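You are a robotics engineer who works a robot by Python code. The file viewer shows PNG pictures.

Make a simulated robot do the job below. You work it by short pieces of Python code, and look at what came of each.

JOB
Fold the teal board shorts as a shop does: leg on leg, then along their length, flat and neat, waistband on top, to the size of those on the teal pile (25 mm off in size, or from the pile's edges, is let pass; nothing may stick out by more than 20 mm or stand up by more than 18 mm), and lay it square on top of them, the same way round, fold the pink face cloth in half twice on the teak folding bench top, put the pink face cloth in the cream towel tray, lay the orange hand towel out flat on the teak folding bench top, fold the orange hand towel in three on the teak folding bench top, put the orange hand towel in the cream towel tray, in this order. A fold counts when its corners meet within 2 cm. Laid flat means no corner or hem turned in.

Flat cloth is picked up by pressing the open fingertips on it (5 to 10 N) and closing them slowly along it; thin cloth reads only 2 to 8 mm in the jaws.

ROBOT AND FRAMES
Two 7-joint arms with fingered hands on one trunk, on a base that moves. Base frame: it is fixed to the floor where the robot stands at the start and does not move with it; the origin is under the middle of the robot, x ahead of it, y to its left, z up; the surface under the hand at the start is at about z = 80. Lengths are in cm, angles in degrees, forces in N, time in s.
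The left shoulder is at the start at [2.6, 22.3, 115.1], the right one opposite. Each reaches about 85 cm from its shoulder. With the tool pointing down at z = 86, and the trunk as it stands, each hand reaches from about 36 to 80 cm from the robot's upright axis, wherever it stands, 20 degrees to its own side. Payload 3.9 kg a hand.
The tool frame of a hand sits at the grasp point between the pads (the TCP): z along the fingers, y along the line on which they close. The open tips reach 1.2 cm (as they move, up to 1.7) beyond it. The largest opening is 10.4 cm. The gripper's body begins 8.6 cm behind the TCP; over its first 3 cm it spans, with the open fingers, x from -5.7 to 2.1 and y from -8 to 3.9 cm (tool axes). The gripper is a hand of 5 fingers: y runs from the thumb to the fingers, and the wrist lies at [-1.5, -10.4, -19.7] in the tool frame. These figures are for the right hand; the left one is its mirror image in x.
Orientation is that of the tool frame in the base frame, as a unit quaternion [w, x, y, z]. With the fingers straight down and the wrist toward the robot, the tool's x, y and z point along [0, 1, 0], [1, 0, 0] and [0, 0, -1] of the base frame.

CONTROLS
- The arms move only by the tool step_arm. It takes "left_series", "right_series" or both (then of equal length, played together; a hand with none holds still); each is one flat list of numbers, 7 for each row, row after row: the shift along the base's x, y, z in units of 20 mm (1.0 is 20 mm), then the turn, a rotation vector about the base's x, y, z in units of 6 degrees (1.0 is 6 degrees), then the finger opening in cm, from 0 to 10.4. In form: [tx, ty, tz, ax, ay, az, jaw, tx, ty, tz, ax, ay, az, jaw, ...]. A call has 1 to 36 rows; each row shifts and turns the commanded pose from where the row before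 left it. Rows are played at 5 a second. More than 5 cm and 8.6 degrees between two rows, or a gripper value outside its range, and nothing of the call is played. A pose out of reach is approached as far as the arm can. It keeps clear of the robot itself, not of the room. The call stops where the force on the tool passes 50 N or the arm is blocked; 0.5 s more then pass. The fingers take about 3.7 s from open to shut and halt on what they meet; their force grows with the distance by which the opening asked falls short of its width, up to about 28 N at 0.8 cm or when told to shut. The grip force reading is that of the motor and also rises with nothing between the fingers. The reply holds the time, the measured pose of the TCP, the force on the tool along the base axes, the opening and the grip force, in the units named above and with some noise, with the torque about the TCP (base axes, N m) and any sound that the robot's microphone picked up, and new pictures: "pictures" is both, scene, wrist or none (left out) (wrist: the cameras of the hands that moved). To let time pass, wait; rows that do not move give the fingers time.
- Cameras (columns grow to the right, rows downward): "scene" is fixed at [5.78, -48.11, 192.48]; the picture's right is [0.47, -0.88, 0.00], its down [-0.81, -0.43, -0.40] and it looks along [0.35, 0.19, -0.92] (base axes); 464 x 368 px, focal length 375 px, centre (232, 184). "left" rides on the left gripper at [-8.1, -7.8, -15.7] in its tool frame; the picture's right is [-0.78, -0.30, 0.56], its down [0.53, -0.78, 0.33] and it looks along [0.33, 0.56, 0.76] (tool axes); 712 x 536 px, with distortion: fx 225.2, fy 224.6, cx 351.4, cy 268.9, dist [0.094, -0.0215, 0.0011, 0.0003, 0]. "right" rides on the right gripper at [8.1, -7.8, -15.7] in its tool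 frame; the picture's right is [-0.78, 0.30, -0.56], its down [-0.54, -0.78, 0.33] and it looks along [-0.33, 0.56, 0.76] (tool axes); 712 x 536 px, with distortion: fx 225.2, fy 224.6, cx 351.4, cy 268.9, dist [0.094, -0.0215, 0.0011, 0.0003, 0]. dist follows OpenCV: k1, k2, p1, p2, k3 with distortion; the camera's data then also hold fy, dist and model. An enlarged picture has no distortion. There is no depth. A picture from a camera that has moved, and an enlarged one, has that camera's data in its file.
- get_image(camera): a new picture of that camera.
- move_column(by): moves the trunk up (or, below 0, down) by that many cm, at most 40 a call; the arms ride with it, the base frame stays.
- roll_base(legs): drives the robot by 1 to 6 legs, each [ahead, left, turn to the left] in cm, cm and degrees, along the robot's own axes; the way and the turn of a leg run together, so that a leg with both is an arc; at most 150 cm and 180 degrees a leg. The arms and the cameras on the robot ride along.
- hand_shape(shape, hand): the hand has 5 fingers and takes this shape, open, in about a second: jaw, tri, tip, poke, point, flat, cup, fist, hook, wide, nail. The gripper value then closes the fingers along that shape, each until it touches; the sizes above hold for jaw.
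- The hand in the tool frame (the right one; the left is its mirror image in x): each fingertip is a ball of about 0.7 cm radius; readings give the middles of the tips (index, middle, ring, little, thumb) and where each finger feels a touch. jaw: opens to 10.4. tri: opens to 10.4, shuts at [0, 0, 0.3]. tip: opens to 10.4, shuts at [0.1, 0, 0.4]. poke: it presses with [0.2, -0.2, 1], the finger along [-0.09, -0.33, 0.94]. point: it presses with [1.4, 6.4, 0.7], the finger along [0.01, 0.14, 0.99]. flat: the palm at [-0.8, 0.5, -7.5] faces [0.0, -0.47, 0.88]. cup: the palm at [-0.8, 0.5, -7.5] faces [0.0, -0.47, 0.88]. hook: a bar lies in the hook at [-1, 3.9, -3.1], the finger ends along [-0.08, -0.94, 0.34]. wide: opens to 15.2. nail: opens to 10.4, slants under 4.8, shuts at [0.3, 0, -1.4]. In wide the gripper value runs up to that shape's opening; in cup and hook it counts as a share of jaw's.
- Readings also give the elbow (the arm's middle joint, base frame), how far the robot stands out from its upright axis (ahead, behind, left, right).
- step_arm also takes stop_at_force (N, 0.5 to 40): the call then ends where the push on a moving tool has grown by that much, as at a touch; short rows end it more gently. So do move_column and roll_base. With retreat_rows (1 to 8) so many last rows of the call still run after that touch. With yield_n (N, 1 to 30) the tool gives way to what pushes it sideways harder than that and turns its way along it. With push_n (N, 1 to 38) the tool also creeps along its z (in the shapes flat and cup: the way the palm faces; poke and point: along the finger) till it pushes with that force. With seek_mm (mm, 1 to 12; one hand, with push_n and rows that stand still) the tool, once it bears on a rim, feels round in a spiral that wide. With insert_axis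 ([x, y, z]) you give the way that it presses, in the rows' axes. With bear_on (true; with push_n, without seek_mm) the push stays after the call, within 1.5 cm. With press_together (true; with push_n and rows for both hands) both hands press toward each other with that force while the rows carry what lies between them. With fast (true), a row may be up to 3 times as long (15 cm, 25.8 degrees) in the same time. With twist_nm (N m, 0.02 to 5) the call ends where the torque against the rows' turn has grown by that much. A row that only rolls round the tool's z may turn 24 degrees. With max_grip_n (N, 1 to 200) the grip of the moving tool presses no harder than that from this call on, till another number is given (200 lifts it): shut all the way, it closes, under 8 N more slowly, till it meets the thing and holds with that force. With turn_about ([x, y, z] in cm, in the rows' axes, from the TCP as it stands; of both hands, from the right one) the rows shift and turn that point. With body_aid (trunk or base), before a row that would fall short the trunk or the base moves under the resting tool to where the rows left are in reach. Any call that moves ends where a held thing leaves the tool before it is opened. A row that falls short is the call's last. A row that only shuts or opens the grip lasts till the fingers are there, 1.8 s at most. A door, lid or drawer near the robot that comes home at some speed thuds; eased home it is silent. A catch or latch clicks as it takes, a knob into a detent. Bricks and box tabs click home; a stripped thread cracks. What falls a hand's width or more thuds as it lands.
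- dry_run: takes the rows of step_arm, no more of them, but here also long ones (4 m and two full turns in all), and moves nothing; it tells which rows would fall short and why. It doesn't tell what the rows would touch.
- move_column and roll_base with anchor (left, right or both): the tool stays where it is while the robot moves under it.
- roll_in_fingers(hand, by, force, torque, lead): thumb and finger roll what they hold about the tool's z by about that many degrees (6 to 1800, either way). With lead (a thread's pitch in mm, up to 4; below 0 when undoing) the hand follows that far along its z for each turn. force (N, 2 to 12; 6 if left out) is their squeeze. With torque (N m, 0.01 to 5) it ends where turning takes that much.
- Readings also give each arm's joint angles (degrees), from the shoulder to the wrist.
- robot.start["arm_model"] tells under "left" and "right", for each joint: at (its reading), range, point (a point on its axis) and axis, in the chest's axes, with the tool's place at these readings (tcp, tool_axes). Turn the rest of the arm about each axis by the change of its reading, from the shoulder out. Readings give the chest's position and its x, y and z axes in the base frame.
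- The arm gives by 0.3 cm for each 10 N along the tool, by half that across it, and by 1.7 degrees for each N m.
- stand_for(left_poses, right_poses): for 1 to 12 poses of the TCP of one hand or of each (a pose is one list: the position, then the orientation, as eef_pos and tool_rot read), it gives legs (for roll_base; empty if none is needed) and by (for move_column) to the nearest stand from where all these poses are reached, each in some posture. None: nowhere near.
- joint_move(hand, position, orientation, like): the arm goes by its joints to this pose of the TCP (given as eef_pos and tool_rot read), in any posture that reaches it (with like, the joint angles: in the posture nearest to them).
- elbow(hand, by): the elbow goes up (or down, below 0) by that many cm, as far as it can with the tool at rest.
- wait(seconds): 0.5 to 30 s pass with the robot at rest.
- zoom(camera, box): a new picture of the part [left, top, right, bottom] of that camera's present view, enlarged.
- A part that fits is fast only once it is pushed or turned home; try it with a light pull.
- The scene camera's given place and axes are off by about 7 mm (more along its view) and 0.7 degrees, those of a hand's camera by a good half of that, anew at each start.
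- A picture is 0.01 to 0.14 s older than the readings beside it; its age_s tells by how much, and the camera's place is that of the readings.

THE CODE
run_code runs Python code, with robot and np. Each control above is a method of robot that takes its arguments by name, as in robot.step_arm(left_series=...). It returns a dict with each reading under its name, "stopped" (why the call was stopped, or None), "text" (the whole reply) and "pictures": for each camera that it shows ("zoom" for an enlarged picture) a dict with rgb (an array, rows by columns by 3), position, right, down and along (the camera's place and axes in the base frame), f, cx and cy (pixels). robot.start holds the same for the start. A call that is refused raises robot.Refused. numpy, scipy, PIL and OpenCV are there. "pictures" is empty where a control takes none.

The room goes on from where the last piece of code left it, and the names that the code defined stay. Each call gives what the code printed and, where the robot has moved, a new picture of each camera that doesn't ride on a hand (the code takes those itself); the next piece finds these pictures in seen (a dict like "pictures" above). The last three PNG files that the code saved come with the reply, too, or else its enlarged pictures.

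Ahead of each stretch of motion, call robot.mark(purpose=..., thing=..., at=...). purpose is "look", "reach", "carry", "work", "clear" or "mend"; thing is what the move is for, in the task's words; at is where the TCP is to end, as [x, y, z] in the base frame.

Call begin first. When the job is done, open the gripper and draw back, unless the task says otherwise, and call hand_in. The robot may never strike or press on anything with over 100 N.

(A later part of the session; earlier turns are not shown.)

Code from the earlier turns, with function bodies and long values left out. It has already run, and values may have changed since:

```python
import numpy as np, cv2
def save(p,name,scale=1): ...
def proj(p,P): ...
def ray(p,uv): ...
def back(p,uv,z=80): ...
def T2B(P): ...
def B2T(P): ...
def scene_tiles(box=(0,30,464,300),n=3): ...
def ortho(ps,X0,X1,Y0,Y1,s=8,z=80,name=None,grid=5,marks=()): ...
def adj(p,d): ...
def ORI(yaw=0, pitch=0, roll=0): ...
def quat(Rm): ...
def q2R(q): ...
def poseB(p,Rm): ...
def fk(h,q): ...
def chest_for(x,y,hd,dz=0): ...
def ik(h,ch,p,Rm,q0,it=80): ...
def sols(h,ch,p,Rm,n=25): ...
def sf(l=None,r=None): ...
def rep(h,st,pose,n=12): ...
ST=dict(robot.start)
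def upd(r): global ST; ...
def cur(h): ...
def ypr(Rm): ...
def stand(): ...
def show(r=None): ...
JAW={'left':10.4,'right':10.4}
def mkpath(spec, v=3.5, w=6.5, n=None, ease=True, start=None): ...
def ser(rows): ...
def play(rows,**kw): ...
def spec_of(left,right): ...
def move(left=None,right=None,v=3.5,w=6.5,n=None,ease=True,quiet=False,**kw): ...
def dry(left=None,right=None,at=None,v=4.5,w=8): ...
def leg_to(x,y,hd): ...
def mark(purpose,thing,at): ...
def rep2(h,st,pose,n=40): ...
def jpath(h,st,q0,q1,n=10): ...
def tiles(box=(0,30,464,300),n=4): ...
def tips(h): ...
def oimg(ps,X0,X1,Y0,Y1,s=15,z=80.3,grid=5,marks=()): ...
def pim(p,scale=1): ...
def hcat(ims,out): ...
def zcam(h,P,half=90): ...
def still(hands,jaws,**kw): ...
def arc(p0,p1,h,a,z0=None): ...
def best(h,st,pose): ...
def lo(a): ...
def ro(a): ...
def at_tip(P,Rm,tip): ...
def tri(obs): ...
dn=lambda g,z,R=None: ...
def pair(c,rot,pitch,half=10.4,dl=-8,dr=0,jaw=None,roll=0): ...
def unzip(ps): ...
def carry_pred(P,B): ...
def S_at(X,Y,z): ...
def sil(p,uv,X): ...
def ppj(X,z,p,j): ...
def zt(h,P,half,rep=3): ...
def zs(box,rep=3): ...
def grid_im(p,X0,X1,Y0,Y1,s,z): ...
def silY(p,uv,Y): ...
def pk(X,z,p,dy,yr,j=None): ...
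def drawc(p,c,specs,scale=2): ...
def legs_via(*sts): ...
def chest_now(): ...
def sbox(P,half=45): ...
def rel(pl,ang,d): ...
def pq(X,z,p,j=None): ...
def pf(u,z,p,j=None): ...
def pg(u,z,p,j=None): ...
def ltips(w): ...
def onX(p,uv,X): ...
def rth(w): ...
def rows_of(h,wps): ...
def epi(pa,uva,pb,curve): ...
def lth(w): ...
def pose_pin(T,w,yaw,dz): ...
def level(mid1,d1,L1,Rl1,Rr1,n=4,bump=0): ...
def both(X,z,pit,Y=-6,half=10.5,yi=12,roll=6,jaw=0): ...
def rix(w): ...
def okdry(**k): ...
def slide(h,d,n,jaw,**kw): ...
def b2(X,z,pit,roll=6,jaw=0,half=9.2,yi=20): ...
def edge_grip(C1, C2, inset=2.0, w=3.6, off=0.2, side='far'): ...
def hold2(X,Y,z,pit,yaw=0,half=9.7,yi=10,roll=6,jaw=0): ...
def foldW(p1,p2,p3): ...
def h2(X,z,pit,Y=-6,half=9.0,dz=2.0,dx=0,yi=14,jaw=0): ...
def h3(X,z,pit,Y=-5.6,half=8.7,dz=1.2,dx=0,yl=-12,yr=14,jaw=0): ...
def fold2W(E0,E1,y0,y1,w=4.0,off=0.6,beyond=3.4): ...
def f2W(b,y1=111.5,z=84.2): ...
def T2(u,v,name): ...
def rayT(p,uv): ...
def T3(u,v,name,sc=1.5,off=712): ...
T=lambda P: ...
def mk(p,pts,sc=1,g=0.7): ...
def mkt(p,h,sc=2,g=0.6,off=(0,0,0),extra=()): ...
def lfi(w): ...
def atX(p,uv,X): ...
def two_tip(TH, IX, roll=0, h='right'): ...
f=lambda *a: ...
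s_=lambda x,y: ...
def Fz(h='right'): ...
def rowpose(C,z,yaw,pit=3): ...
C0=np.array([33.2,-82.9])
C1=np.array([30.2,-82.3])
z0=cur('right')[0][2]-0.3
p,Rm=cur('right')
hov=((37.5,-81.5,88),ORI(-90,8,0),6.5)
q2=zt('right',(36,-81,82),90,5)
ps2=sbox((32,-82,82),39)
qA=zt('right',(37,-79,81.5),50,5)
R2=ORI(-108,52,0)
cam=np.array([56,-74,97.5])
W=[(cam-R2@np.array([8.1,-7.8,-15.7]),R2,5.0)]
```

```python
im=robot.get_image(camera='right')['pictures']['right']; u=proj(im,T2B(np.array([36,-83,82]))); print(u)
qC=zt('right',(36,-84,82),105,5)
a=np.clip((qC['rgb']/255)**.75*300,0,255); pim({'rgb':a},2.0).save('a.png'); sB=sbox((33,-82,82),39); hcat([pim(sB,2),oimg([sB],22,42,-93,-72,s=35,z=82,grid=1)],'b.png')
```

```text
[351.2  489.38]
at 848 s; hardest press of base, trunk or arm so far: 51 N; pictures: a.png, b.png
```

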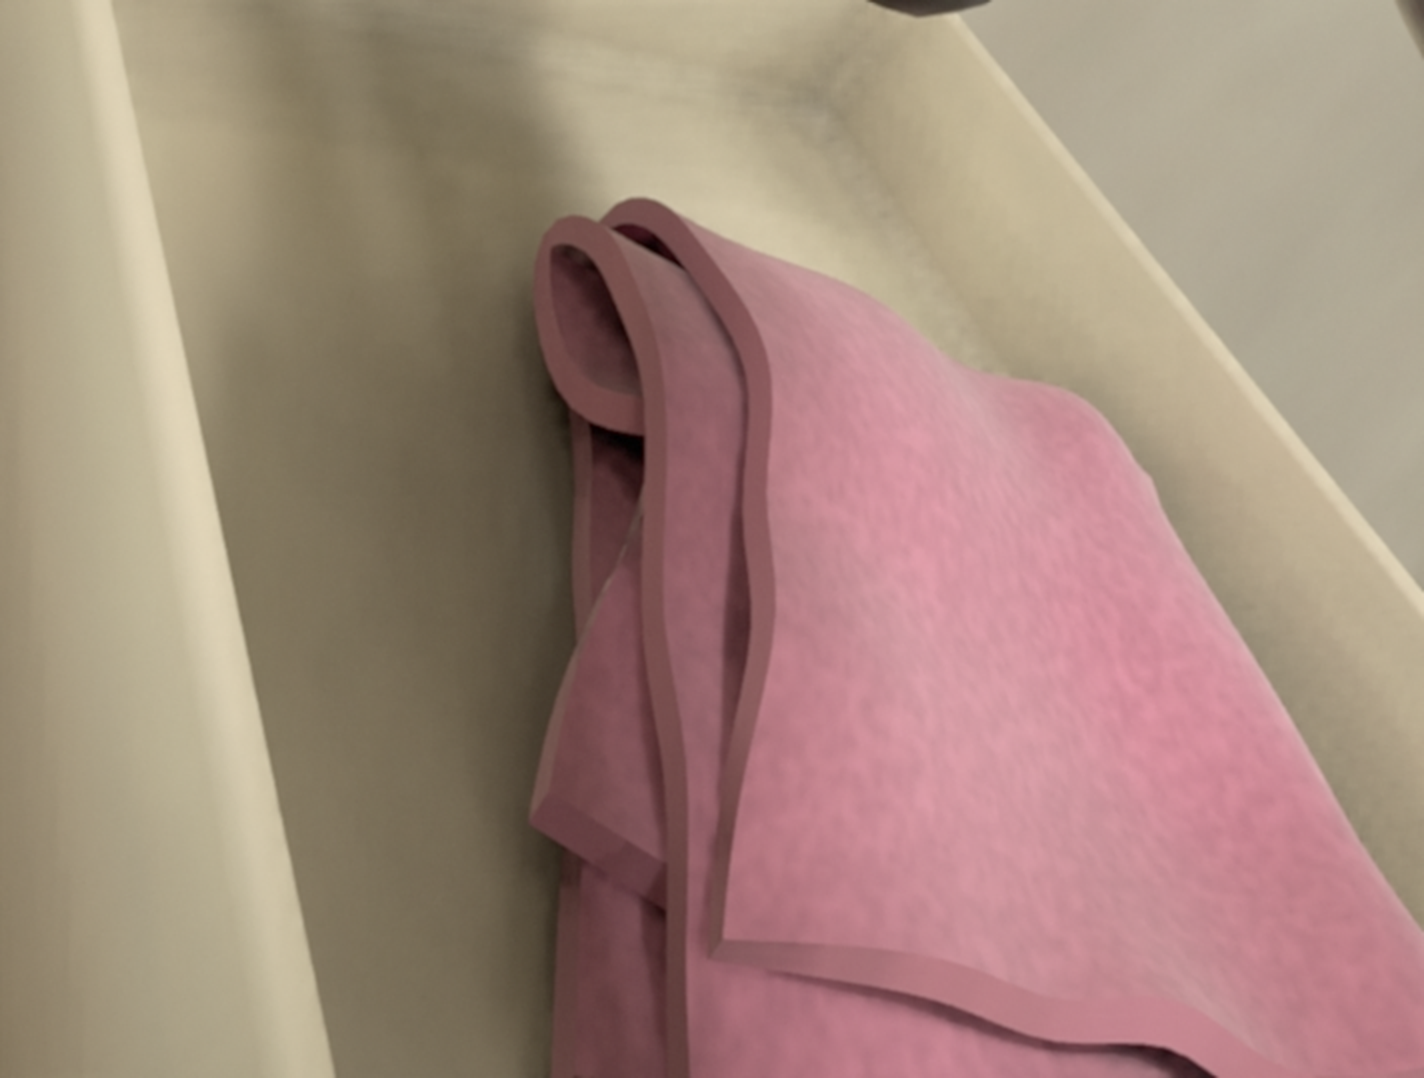

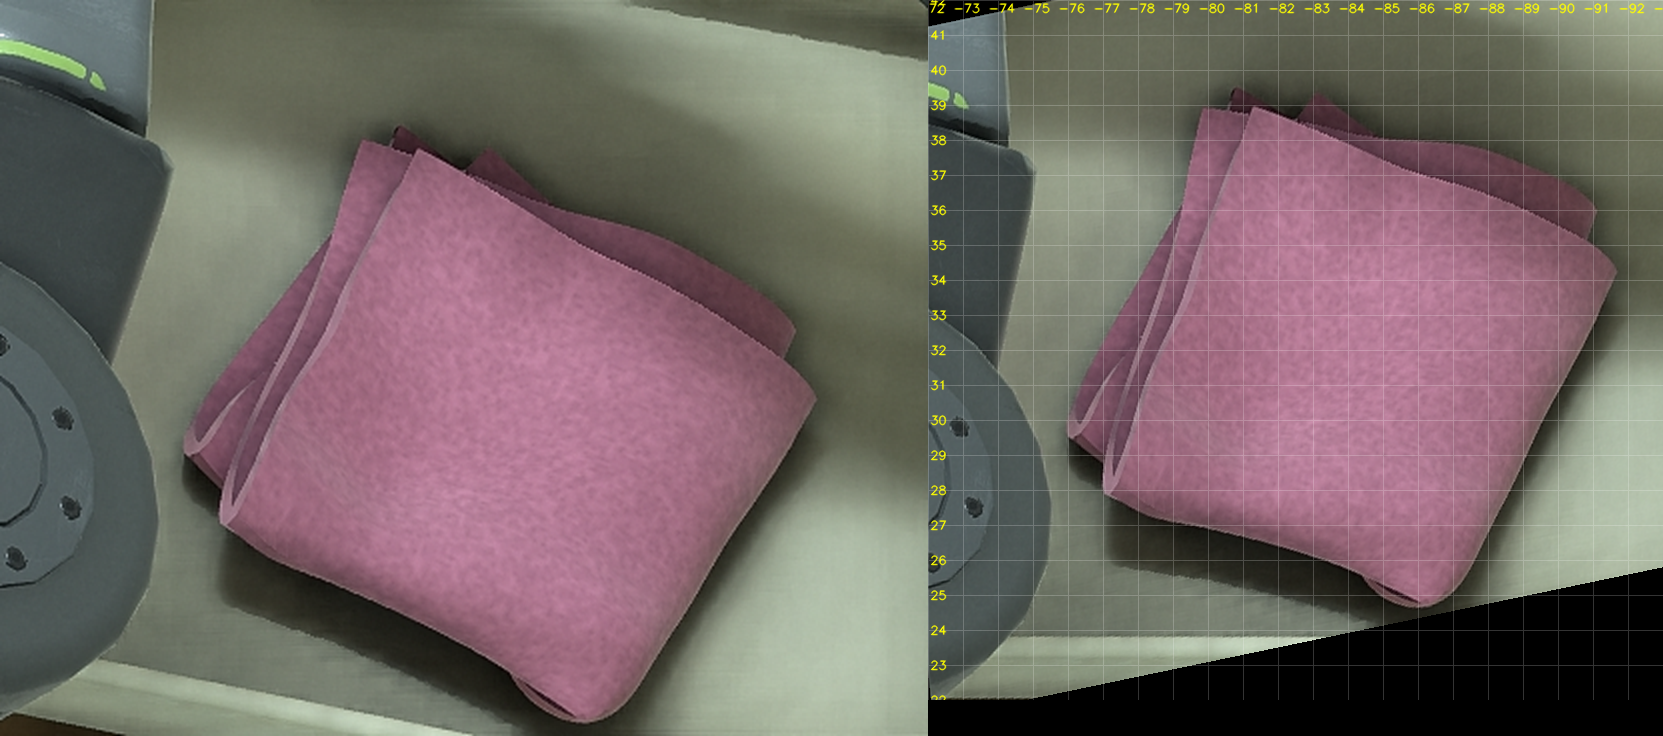

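```python
f=lambda *a: np.array(a)/1.3; g=lambda *a: np.array(a)/2
print('BL',tri([(q2,f(347,201)),(qC,g(548,790))]))
print('AR',tri([(q2,f(367,295)),(qC,g(724,940))]))
print('AL',B2T(back(q2,f(280,293),81.0)),'BR',B2T(back(q2,f(304,352),81.5)))
print('AL edge',[B2T(back(qC,g(*uv),80.6))[0].round(2).tolist() for uv in [(553,1070),(562,870),(575,630),(572,420)]])
cB=np.array([(345,305),(400,245),(440,195),(478,150),(520,100),(560,45),(578,18)])/1.3
for uv in [(688,900),(685,760),(665,640),(665,480),(655,350),(620,250)]: print('Btop',epi(qC,g(*uv),q2,cB))
cA=np.array([(365,296),(430,245),(500,200),(570,150),(610,95),(640,35)])/1.3
for uv in [(740,780),(772,620),(770,480),(768,360),(700,240)]: print('Atop',epi(qC,g(*uv),q2,cA))
print('foot',[B2T(back(qC,g(575,405),z))[0].round(2).tolist() for z in (81,81.4)],'apex',[B2T(back(qC,g(575,218),z))[0].round(2).tolist() for z in (82,82.6)])
hcat([mkt(q2,'right',1.3)],'a.png') if False else None
```

```text
BL (array([ 39.34, -82.86,  82.04]), [3.3, 4.9])
AR (array([ 38.56, -80.85,  82.91]), [0.3, 0.3])
AL [[ 39.54 -80.94  81.  ]] BR [[ 38.8  -79.94  81.5 ]]
AL edge [[38.96, -81.29, 80.6], [37.96, -82.98, 80.6], [36.35, -85.61, 80.6], [34.75, -88.74, 80.6]]
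Btop (array([ 38.48, -81.43,  82.6 ]), [0.7, 0.4], array([288., 210.]))
Btop (array([ 38.2 , -82.47,  83.01]), [0.7, 0.4], array([319., 174.]))
Btop (array([ 37.85, -83.66,  83.1 ]), [0.5, 0.4], array([346., 141.]))
Btop (array([ 37.51, -85.12,  83.78]), [0.1, 0.1], array([386.,  93.]))
Btop (array([ 37.2 , -86.58,  84.27]), [0.3, 0.3], array([419.,  50.]))
Btop (array([ 36.73, -88.38,  84.12]), [0.9, 0.9], array([445.,  14.]))
Atop (array([ 38.04, -81.9 ,  83.46]), [0.7, 0.5], array([326., 193.]))
Atop (array([ 37.32, -83.04,  84.21]), [0.2, 0.1], array([379., 157.]))
Atop (array([ 36.34, -84.64,  84.39]), [0.7, 0.5], array([430., 121.]))
Atop (array([ 36.06, -85.84,  85.03]), [0.6, 0.5], array([463.,  82.]))
Atop (array([ 35.37, -88.35,  84.56]), [0.7, 0.6], array([490.,  32.]))
foot [[35.05, -88.65, 81.0], [35.56, -88.29, 81.4]] apex [[34.43, -91.3, 82.0], [35.26, -90.63, 82.6]]
at 848 s; hardest press of base, trunk or arm so far: 51 N; pictures: none, as the robot has not moved
```

```python
def two_tip2(TH,FP,xo=-1.1,roll=0):
    from scipy.optimize import least_squares
    def res(x):
        Rm=ORI(x[0],x[1],roll); w=x[2]
        return Rm@(np.array([xo,0.7+w/2,0.37])-np.array([0,-(0.75+w/2),0.33]))-(np.array(FP)-np.array(TH))
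    d=np.array(FP)-np.array(TH)
    x=least_squares(res,[np.degrees(np.arctan2(d[1],d[0])),0,np.linalg.norm(d)-1.5]).x
    Rm=ORI(x[0],x[1],roll); return (np.array(TH)-Rm@np.array([0,-(0.75+x[2]/2),0.33]),Rm,float(x[2]))
TH=np.array([38.7,-83.0,81.6]); FP=np.array([34.1,-88.5,82.75])
g0=two_tip2(TH,FP); g1=two_tip2(TH+[1.6,3.5,0],FP); print(g0[0],ypr(g0[1]),g0[2],ypr(g1[1]),g1[2])
hov=two_tip2(TH+[0.3,0,2.6],FP+[0.1,0,3.6])
if okdry(right=[((39,-86,89),ORI(-115,25,0),g0[2]),hov,g0,g1]):
    mark('mend','pink face cloth',g0[0])
    move(right=[((39,-86,89),ORI(-115,25,0),g0[2]),(hov[0],hov[1],g0[2])],v=2,w=6,max_grip_n=1)
    print(tips('right').round(2))
    q2=zt('right',(37.5,-84.5,82.5),75,4)
    hcat([mkt(q2,'right',2,.8,extra=[(TH+[-0.12,-0.2,0.15-0.7+0.7],'cyan'),(FP+[-0.12,-0.2,1.5],'red')])],'a.png')
```

```text
[ 36.89 -86.01  82.52] [-121.08    9.54    0.  ] 5.7278060714956665 [-118.79    6.25    0.  ] 9.483933418412029
stopped: None
t 850.0 stand [  5.42 -11.3    8.4 ] chest z 115.8
left [54.43 18.5  86.83] ypr [-48.2  30.6   0.4] w 2.85 gf 0.0 F [-0.2 -0.1 -0.3] elb [13. 36. 96.] q [ 29  47 -24  90 104 -50 -58]
right [ 37.05 -85.98  85.58] ypr [-122.5   17.     0.2] w 5.63 gf 0.1 F [0.9 0.7 0.2] elb [ 15. -63. 104.] q [  -8   68   16   74   16 -104  104]
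[[ 35.7  -89.23  86.23]
 [ 34.22 -88.38  86.25]
 [ 32.83 -87.38  86.64]
 [ 31.69 -86.49  87.94]
 [ 38.8  -83.13  84.2 ]]
at 850 s; hardest press of base, trunk or arm so far: 51 N; pictures: scene, a.png
```

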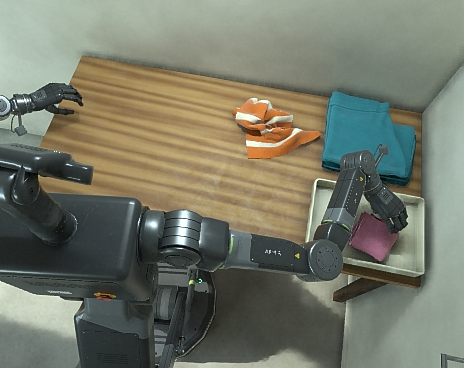

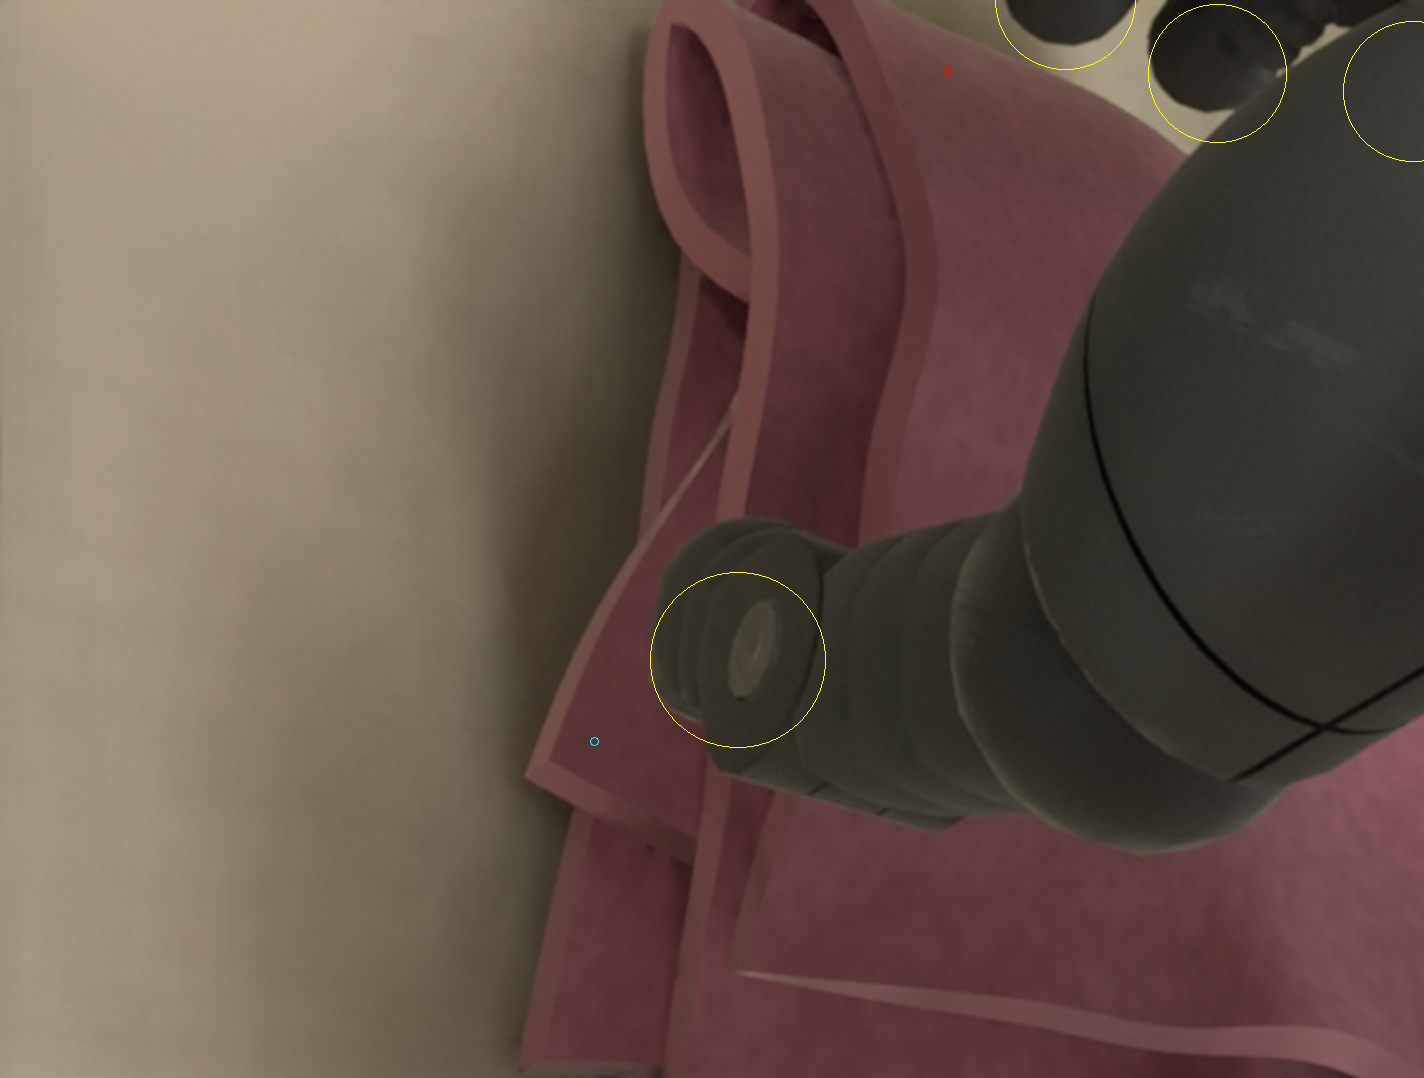

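```python
jw=JAW['right']
TH=np.array([38.6,-83.15,81.6]); FP=np.array([34.1,-88.55,82.7])
a=two_tip2(TH+[0.25,0,1.3],FP+[0,0,0.1])
move(right=[(a[0],a[1],jw)],v=0.8,w=3,stop_at_force=5,quiet=True)
print(tips('right').round(2),B2T(ST['right_ft_force']).round(1),ST['right_grip_width'],ST['right_finger_force'])
q2=zt('right',(37.5,-84.5,82.5),85,3)
hcat([mk(q2,[(TH+[-0.12,-0.2,0.15],'cyan')],2,.7)],'a.png')
```

```text
[[ 35.58 -89.41  82.93]
 [ 34.25 -88.48  82.9 ]
 [ 32.65 -87.66  83.35]
 [ 31.31 -87.11  84.64]
 [ 38.84 -83.06  83.02]] [1.4 1.2 1.7] 5.63 0.2
at 852 s; hardest press of base, trunk or arm so far: 51 N; pictures: scene, a.png
```

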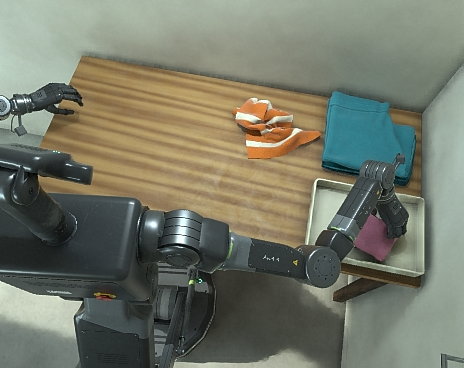

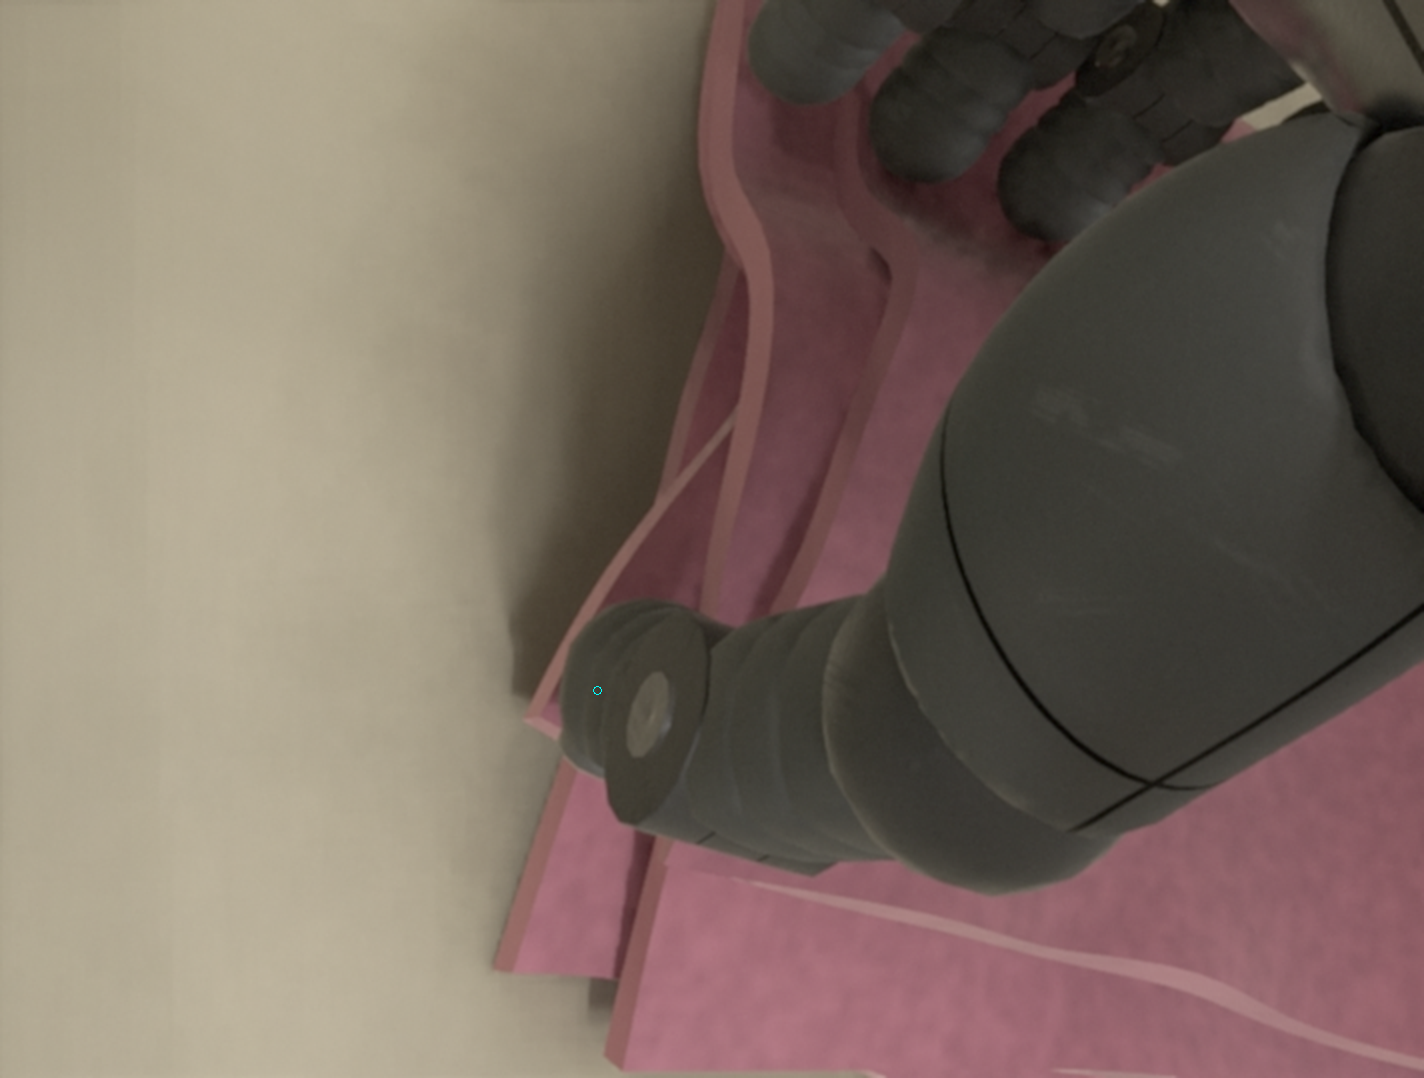

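```python
FP=np.array([34.15,-88.5,82.6]); TH=np.array([38.5,-83.15,81.7])
a=two_tip2(TH,FP)
move(right=[(a[0],a[1],jw)],n=5,ease=False,stop_at_force=7,quiet=True)
print(tips('right').round(2),B2T(ST['right_ft_force']).round(1),ST['right_wrist_torque'],ST['right_grip_width'],ST['right_finger_force'])
q2=zt('right',(37.5,-84.5,82.5),85,3)
hcat([mk(q2,[],2,.7)],'a.png')
```

```text
[[ 35.63 -89.38  82.76]
 [ 34.08 -88.55  82.79]
 [ 32.73 -87.83  83.1 ]
 [ 31.36 -87.04  84.46]
 [ 38.59 -82.95  81.84]] [2.  1.3 4.1] [-0.12, 0.16, -0.1] 5.63 0.1
at 854 s; hardest press of base, trunk or arm so far: 51 N; pictures: scene, a.png
```

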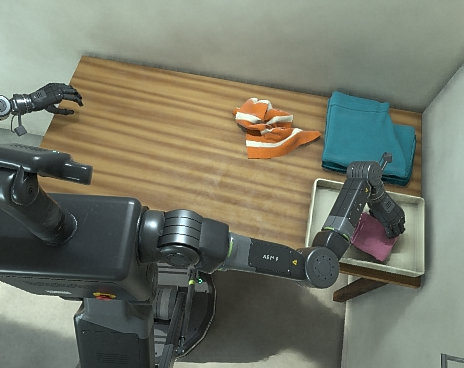

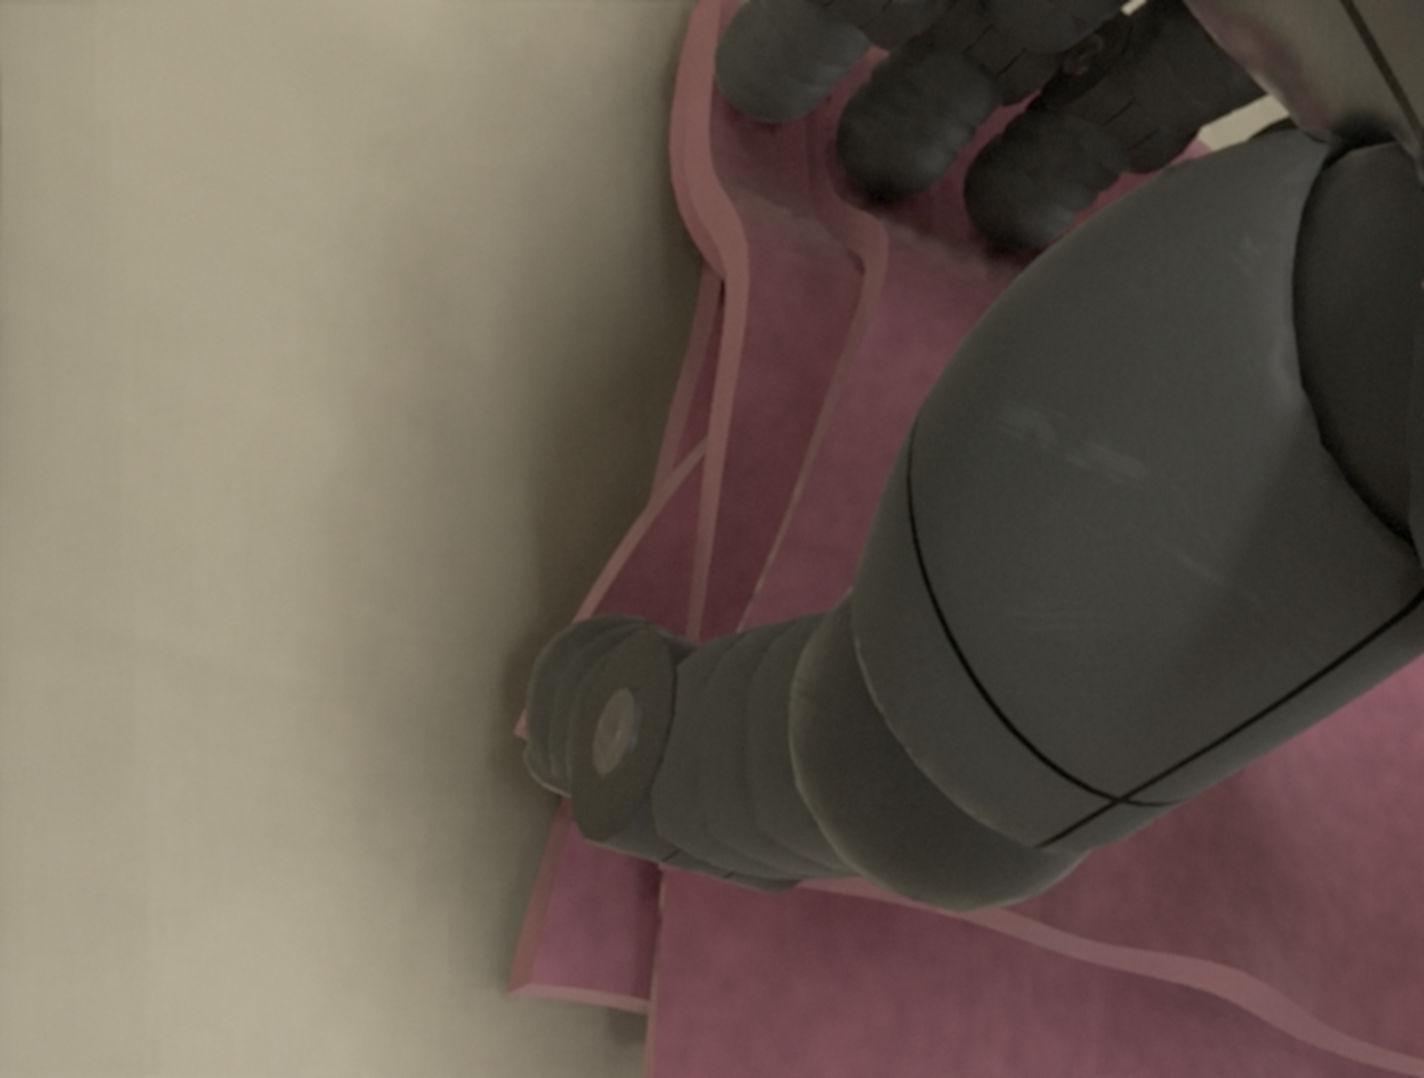

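```python
u_=np.array([0.42,0.907,0])
W=[two_tip2(TH+[0,0,-0.12],FP)]+[two_tip2(TH+u_*s+[0,0,-0.15],FP) for s in (0.8,1.6)]
W[0]=(W[0][0],W[0][1],jw)
mark('mend','pink face cloth',W[-1][0])
move(right=W,n=6,ease=False,quiet=True)
print(tips('right').round(2),B2T(ST['right_ft_force']).round(1),ST['right_wrist_torque'],ST['right_grip_width'],ST['right_finger_force'])
q2=zt('right',(37.8,-83.7,82.5),95,3)
hcat([mk(q2,[],2,.7)],'a.png')
```

```text
[[ 35.57 -89.48  82.81]
 [ 33.93 -88.86  82.8 ]
 [ 32.5  -88.1   83.26]
 [ 31.49 -86.94  84.33]
 [ 39.07 -81.6   81.76]] [-0.  -1.6  7.4] [0.1, 0.07, -0.07] 7.3 0.9
at 855 s; hardest press of base, trunk or arm so far: 51 N; pictures: scene, a.png
```

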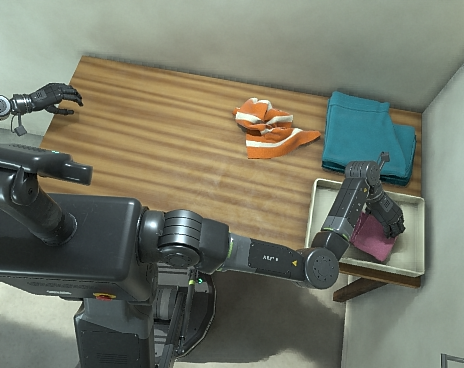

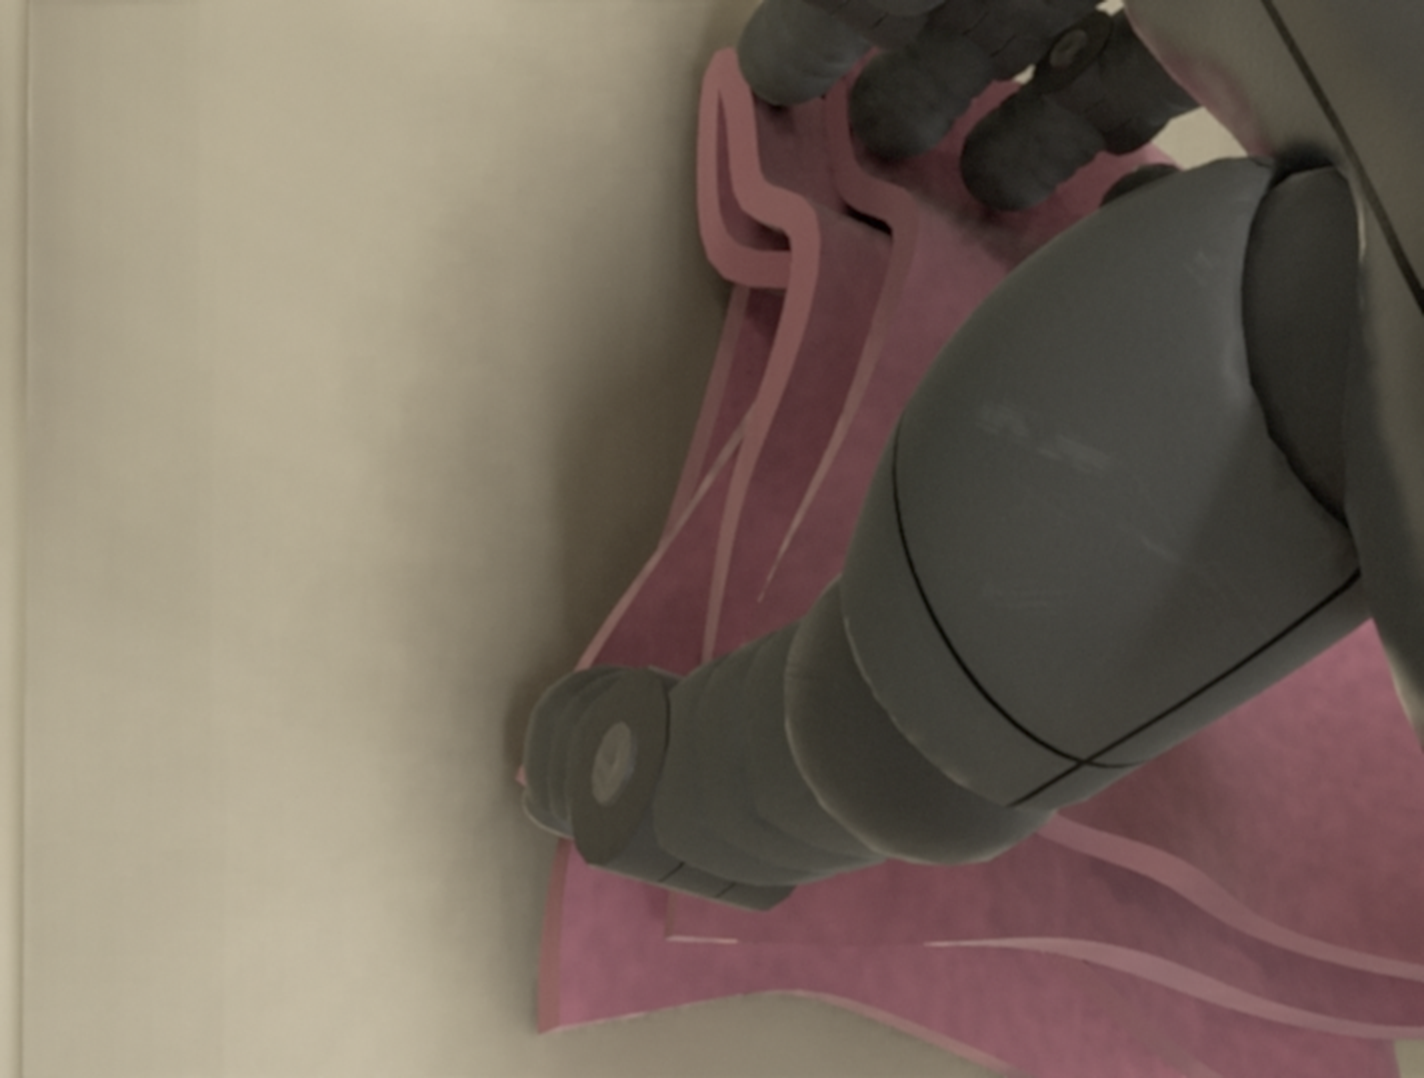

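```python
jw=JAW['right']
T2=TH+u_*1.6
a=two_tip2(T2+[0,0,0.12],FP+[0,0,-0.05])
move(right=[(a[0],a[1],jw)],n=3,ease=False,quiet=True)
print(tips('right').round(2),B2T(ST['right_ft_force']).round(1),ST['right_wrist_torque'],ST['right_grip_width'],ST['right_finger_force'])
q2=zt('right',(37.8,-83.7,82.5),95,3)
hcat([mk(q2,[],2,.7)],'a.png')
```

```text
[[ 35.78 -89.02  82.49]
 [ 34.15 -88.43  82.53]
 [ 33.07 -87.25  82.82]
 [ 31.58 -86.33  84.09]
 [ 39.03 -81.66  81.92]] [ 0.9 -0.2  6.6] [-0.07, 0.19, -0.04] 6.5 0.8
at 857 s; hardest press of base, trunk or arm so far: 51 N; pictures: scene, a.png
```

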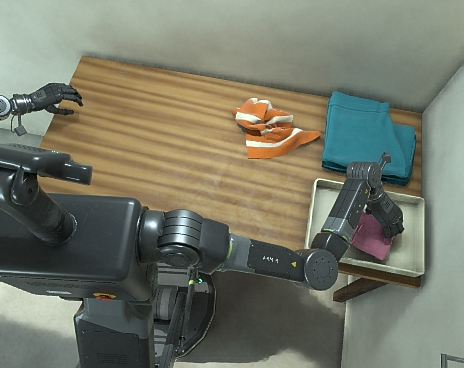

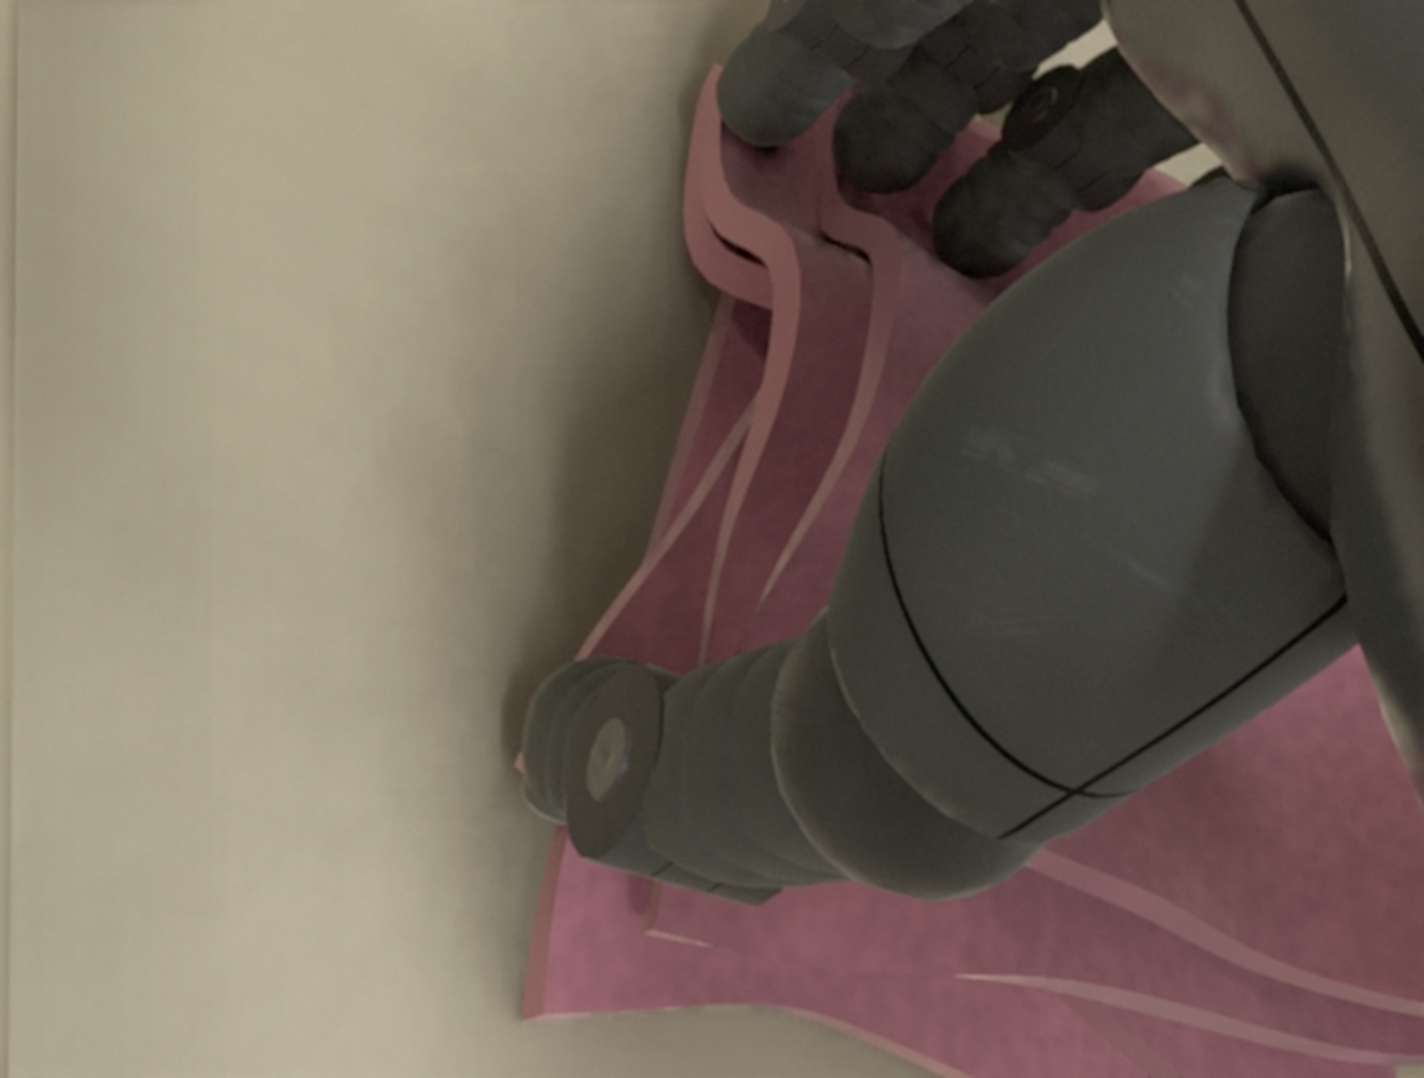

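```python
def split():
    F=np.array(ST['right_ft_force'])[2]+0.1; d=(np.array(ST['right_wrist_torque'])[0]+0.05)/0.043
    return round((F+d)/2,1),round((F-d)/2,1)
FP=np.array([34.15,-88.5,82.3])
a=two_tip2(T2+[0,0,0.3],FP)
move(right=[a],n=3,ease=False,quiet=True,max_grip_n=1)
print(tips('right')[[0,1,4]].round(2),split(),ST['right_grip_width'],ST['right_finger_force'])
q2=zt('right',(37.8,-83.7,82.5),95,3)
hcat([mk(q2,[],2,.7)],'a.png')
```

```text
[[ 35.73 -89.27  82.23]
 [ 34.21 -88.47  82.37]
 [ 39.31 -81.68  82.03]] (np.float64(-0.0), np.float64(5.1)) 7.01 0.1
at 858 s; hardest press of base, trunk or arm so far: 51 N; pictures: scene, a.png
```

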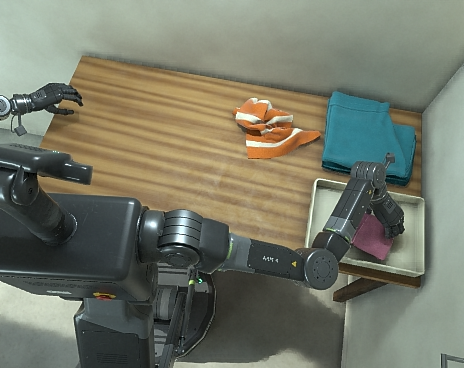

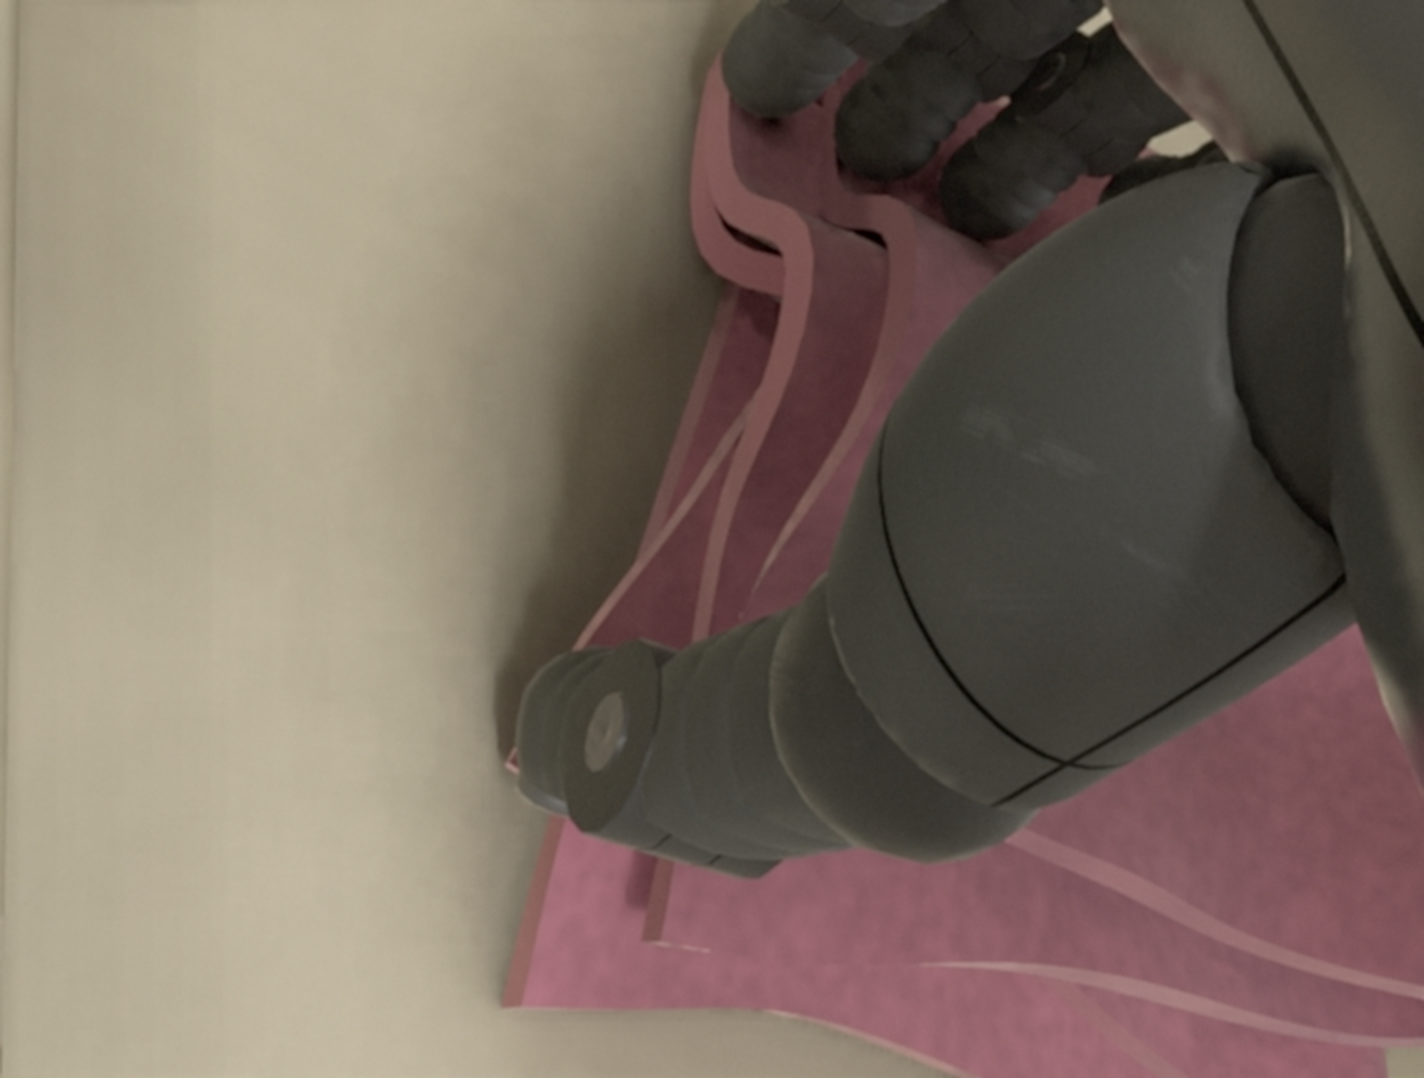

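```python
zt_=81.85; FP=np.array([34.15,-88.5,82.25]); s=1.6; log=[]
a=two_tip2(np.array([*(TH+u_*s)[:2],zt_]),FP)
move(right=[(a[0],a[1],JAW['right'])],n=2,ease=False,quiet=True); print(split(),tips('right')[4].round(2))
for i in range(4):
    ft,ff=split(); zt_+=np.clip((ft-1.5)*0.05,-0.08,0.12); s+=0.5
    a=two_tip2(np.array([*(TH+u_*s)[:2],zt_]),FP)
    move(right=[a],n=2,ease=False,quiet=True)
    print(round(s,1),round(zt_,2),split(),tips('right')[[1,4]].round(2).tolist(),ST['right_grip_width'],ST['right_finger_force'])
    log.append(zt('right',(38.2,-83,82.5),105,1))
hcat([mk(log[1],[],1.3,.7),mk(log[3],[],1.3,.7)],'a.png')
```

```text
(np.float64(-0.3), np.float64(7.1)) [ 39.27 -81.66  81.94]
2.1 81.77 (np.float64(-0.7), np.float64(7.2)) [[34.21, -88.4, 82.3], [39.41, -81.15, 81.81]] 7.3 0.0
2.6 81.69 (np.float64(-0.9), np.float64(7.9)) [[34.13, -88.46, 82.24], [39.64, -80.63, 81.66]] 8.26 1.0
3.1 81.61 (np.float64(-1.5), np.float64(7.6)) [[34.06, -88.46, 82.29], [39.76, -80.37, 81.59]] 8.48 0.1
3.6 81.53 (np.float64(-1.0), np.float64(7.6)) [[34.14, -88.62, 82.28], [39.99, -79.88, 81.51]] 9.02 0.1
at 864 s; hardest press of base, trunk or arm so far: 51 N; pictures: scene, a.png
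```

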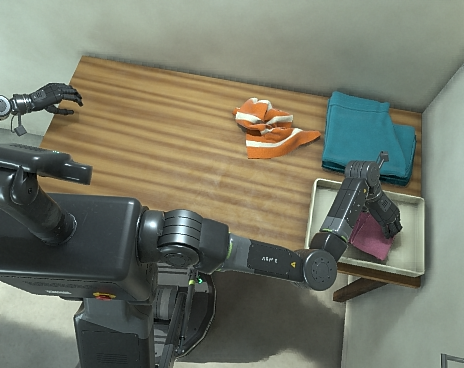

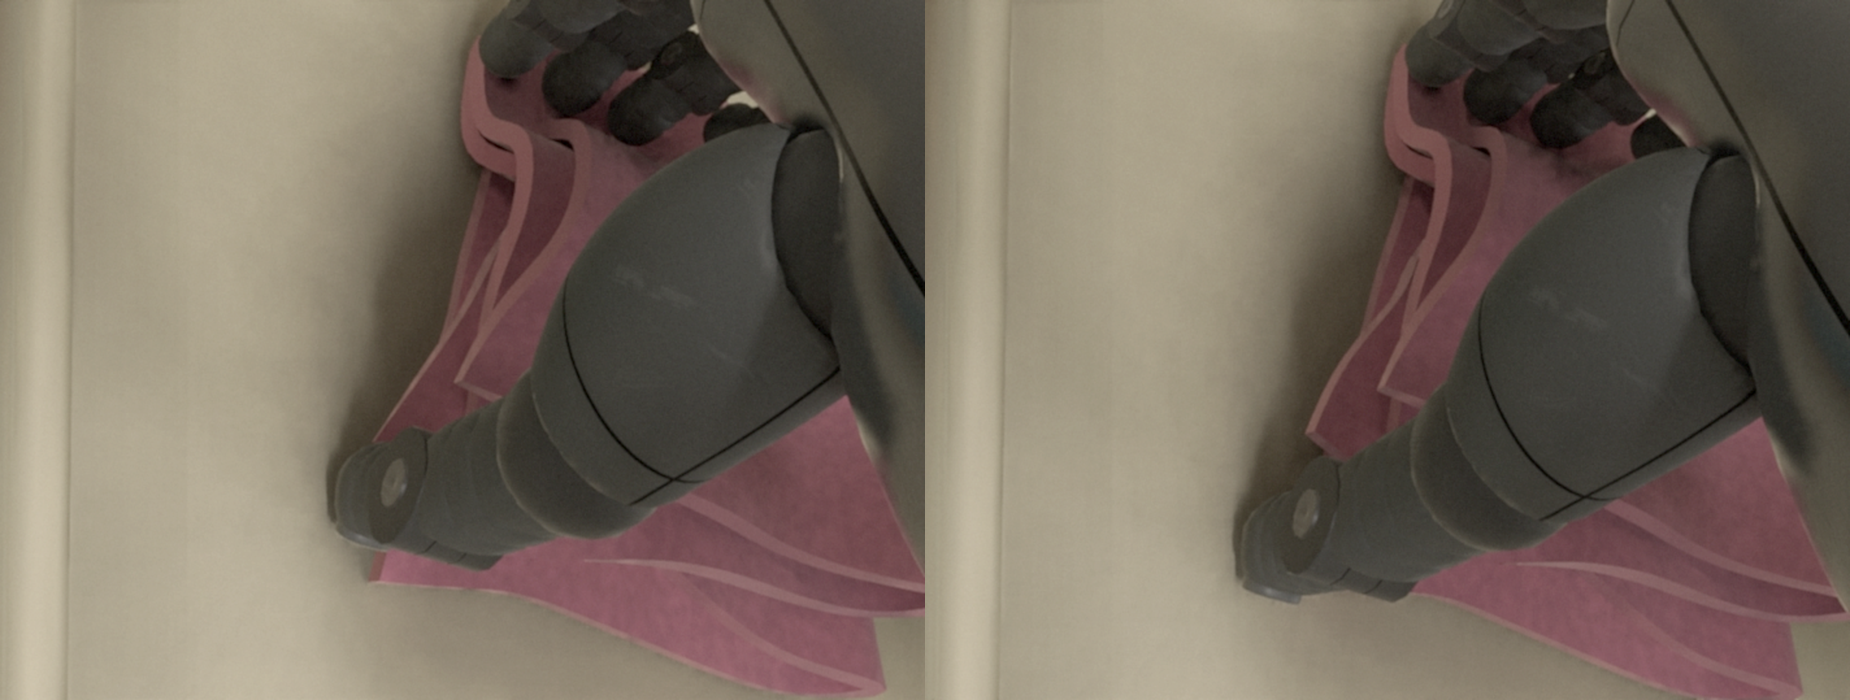

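```python
q2=zt('right',(38.0,-83.5,82.5),80,5); ps=sbox((36,-82,82),39)
hcat([mk(q2,[],1.4,.7),pim(ps,1.9)],'a.png'); print(B2T(q2['position']))
f=lambda *a: np.array(a)/1.3
for z in (81.5,82,82.4): print('BL',B2T(back(log[3],f(1310-925,433),z)))
for z in (83,83.5,84): print('AR',B2T(back(log[3],f(1382-925,388),z)))
print('AL edge',[B2T(back(log[1],f(*uv),80.8))[0].round(2).tolist() for uv in [(369,580),(380,548),(442,340),(460,240),(482,175)]])
```

```text
[ 48.85 -80.31  97.42]
BL [[ 39.19 -81.91  81.5 ]]
BL [[ 39.49 -81.86  82.  ]]
BL [[ 39.73 -81.82  82.4 ]]
AR [[ 38.61 -82.39  83.  ]]
AR [[ 38.96 -82.32  83.5 ]]
AR [[ 39.32 -82.25  84.  ]]
AL edge [[39.41, -79.73, 80.8], [39.14, -80.18, 80.8], [37.33, -83.61, 80.8], [36.58, -85.61, 80.8], [35.76, -87.06, 80.8]]
at 864 s; hardest press of base, trunk or arm so far: 51 N; pictures: a.png
```

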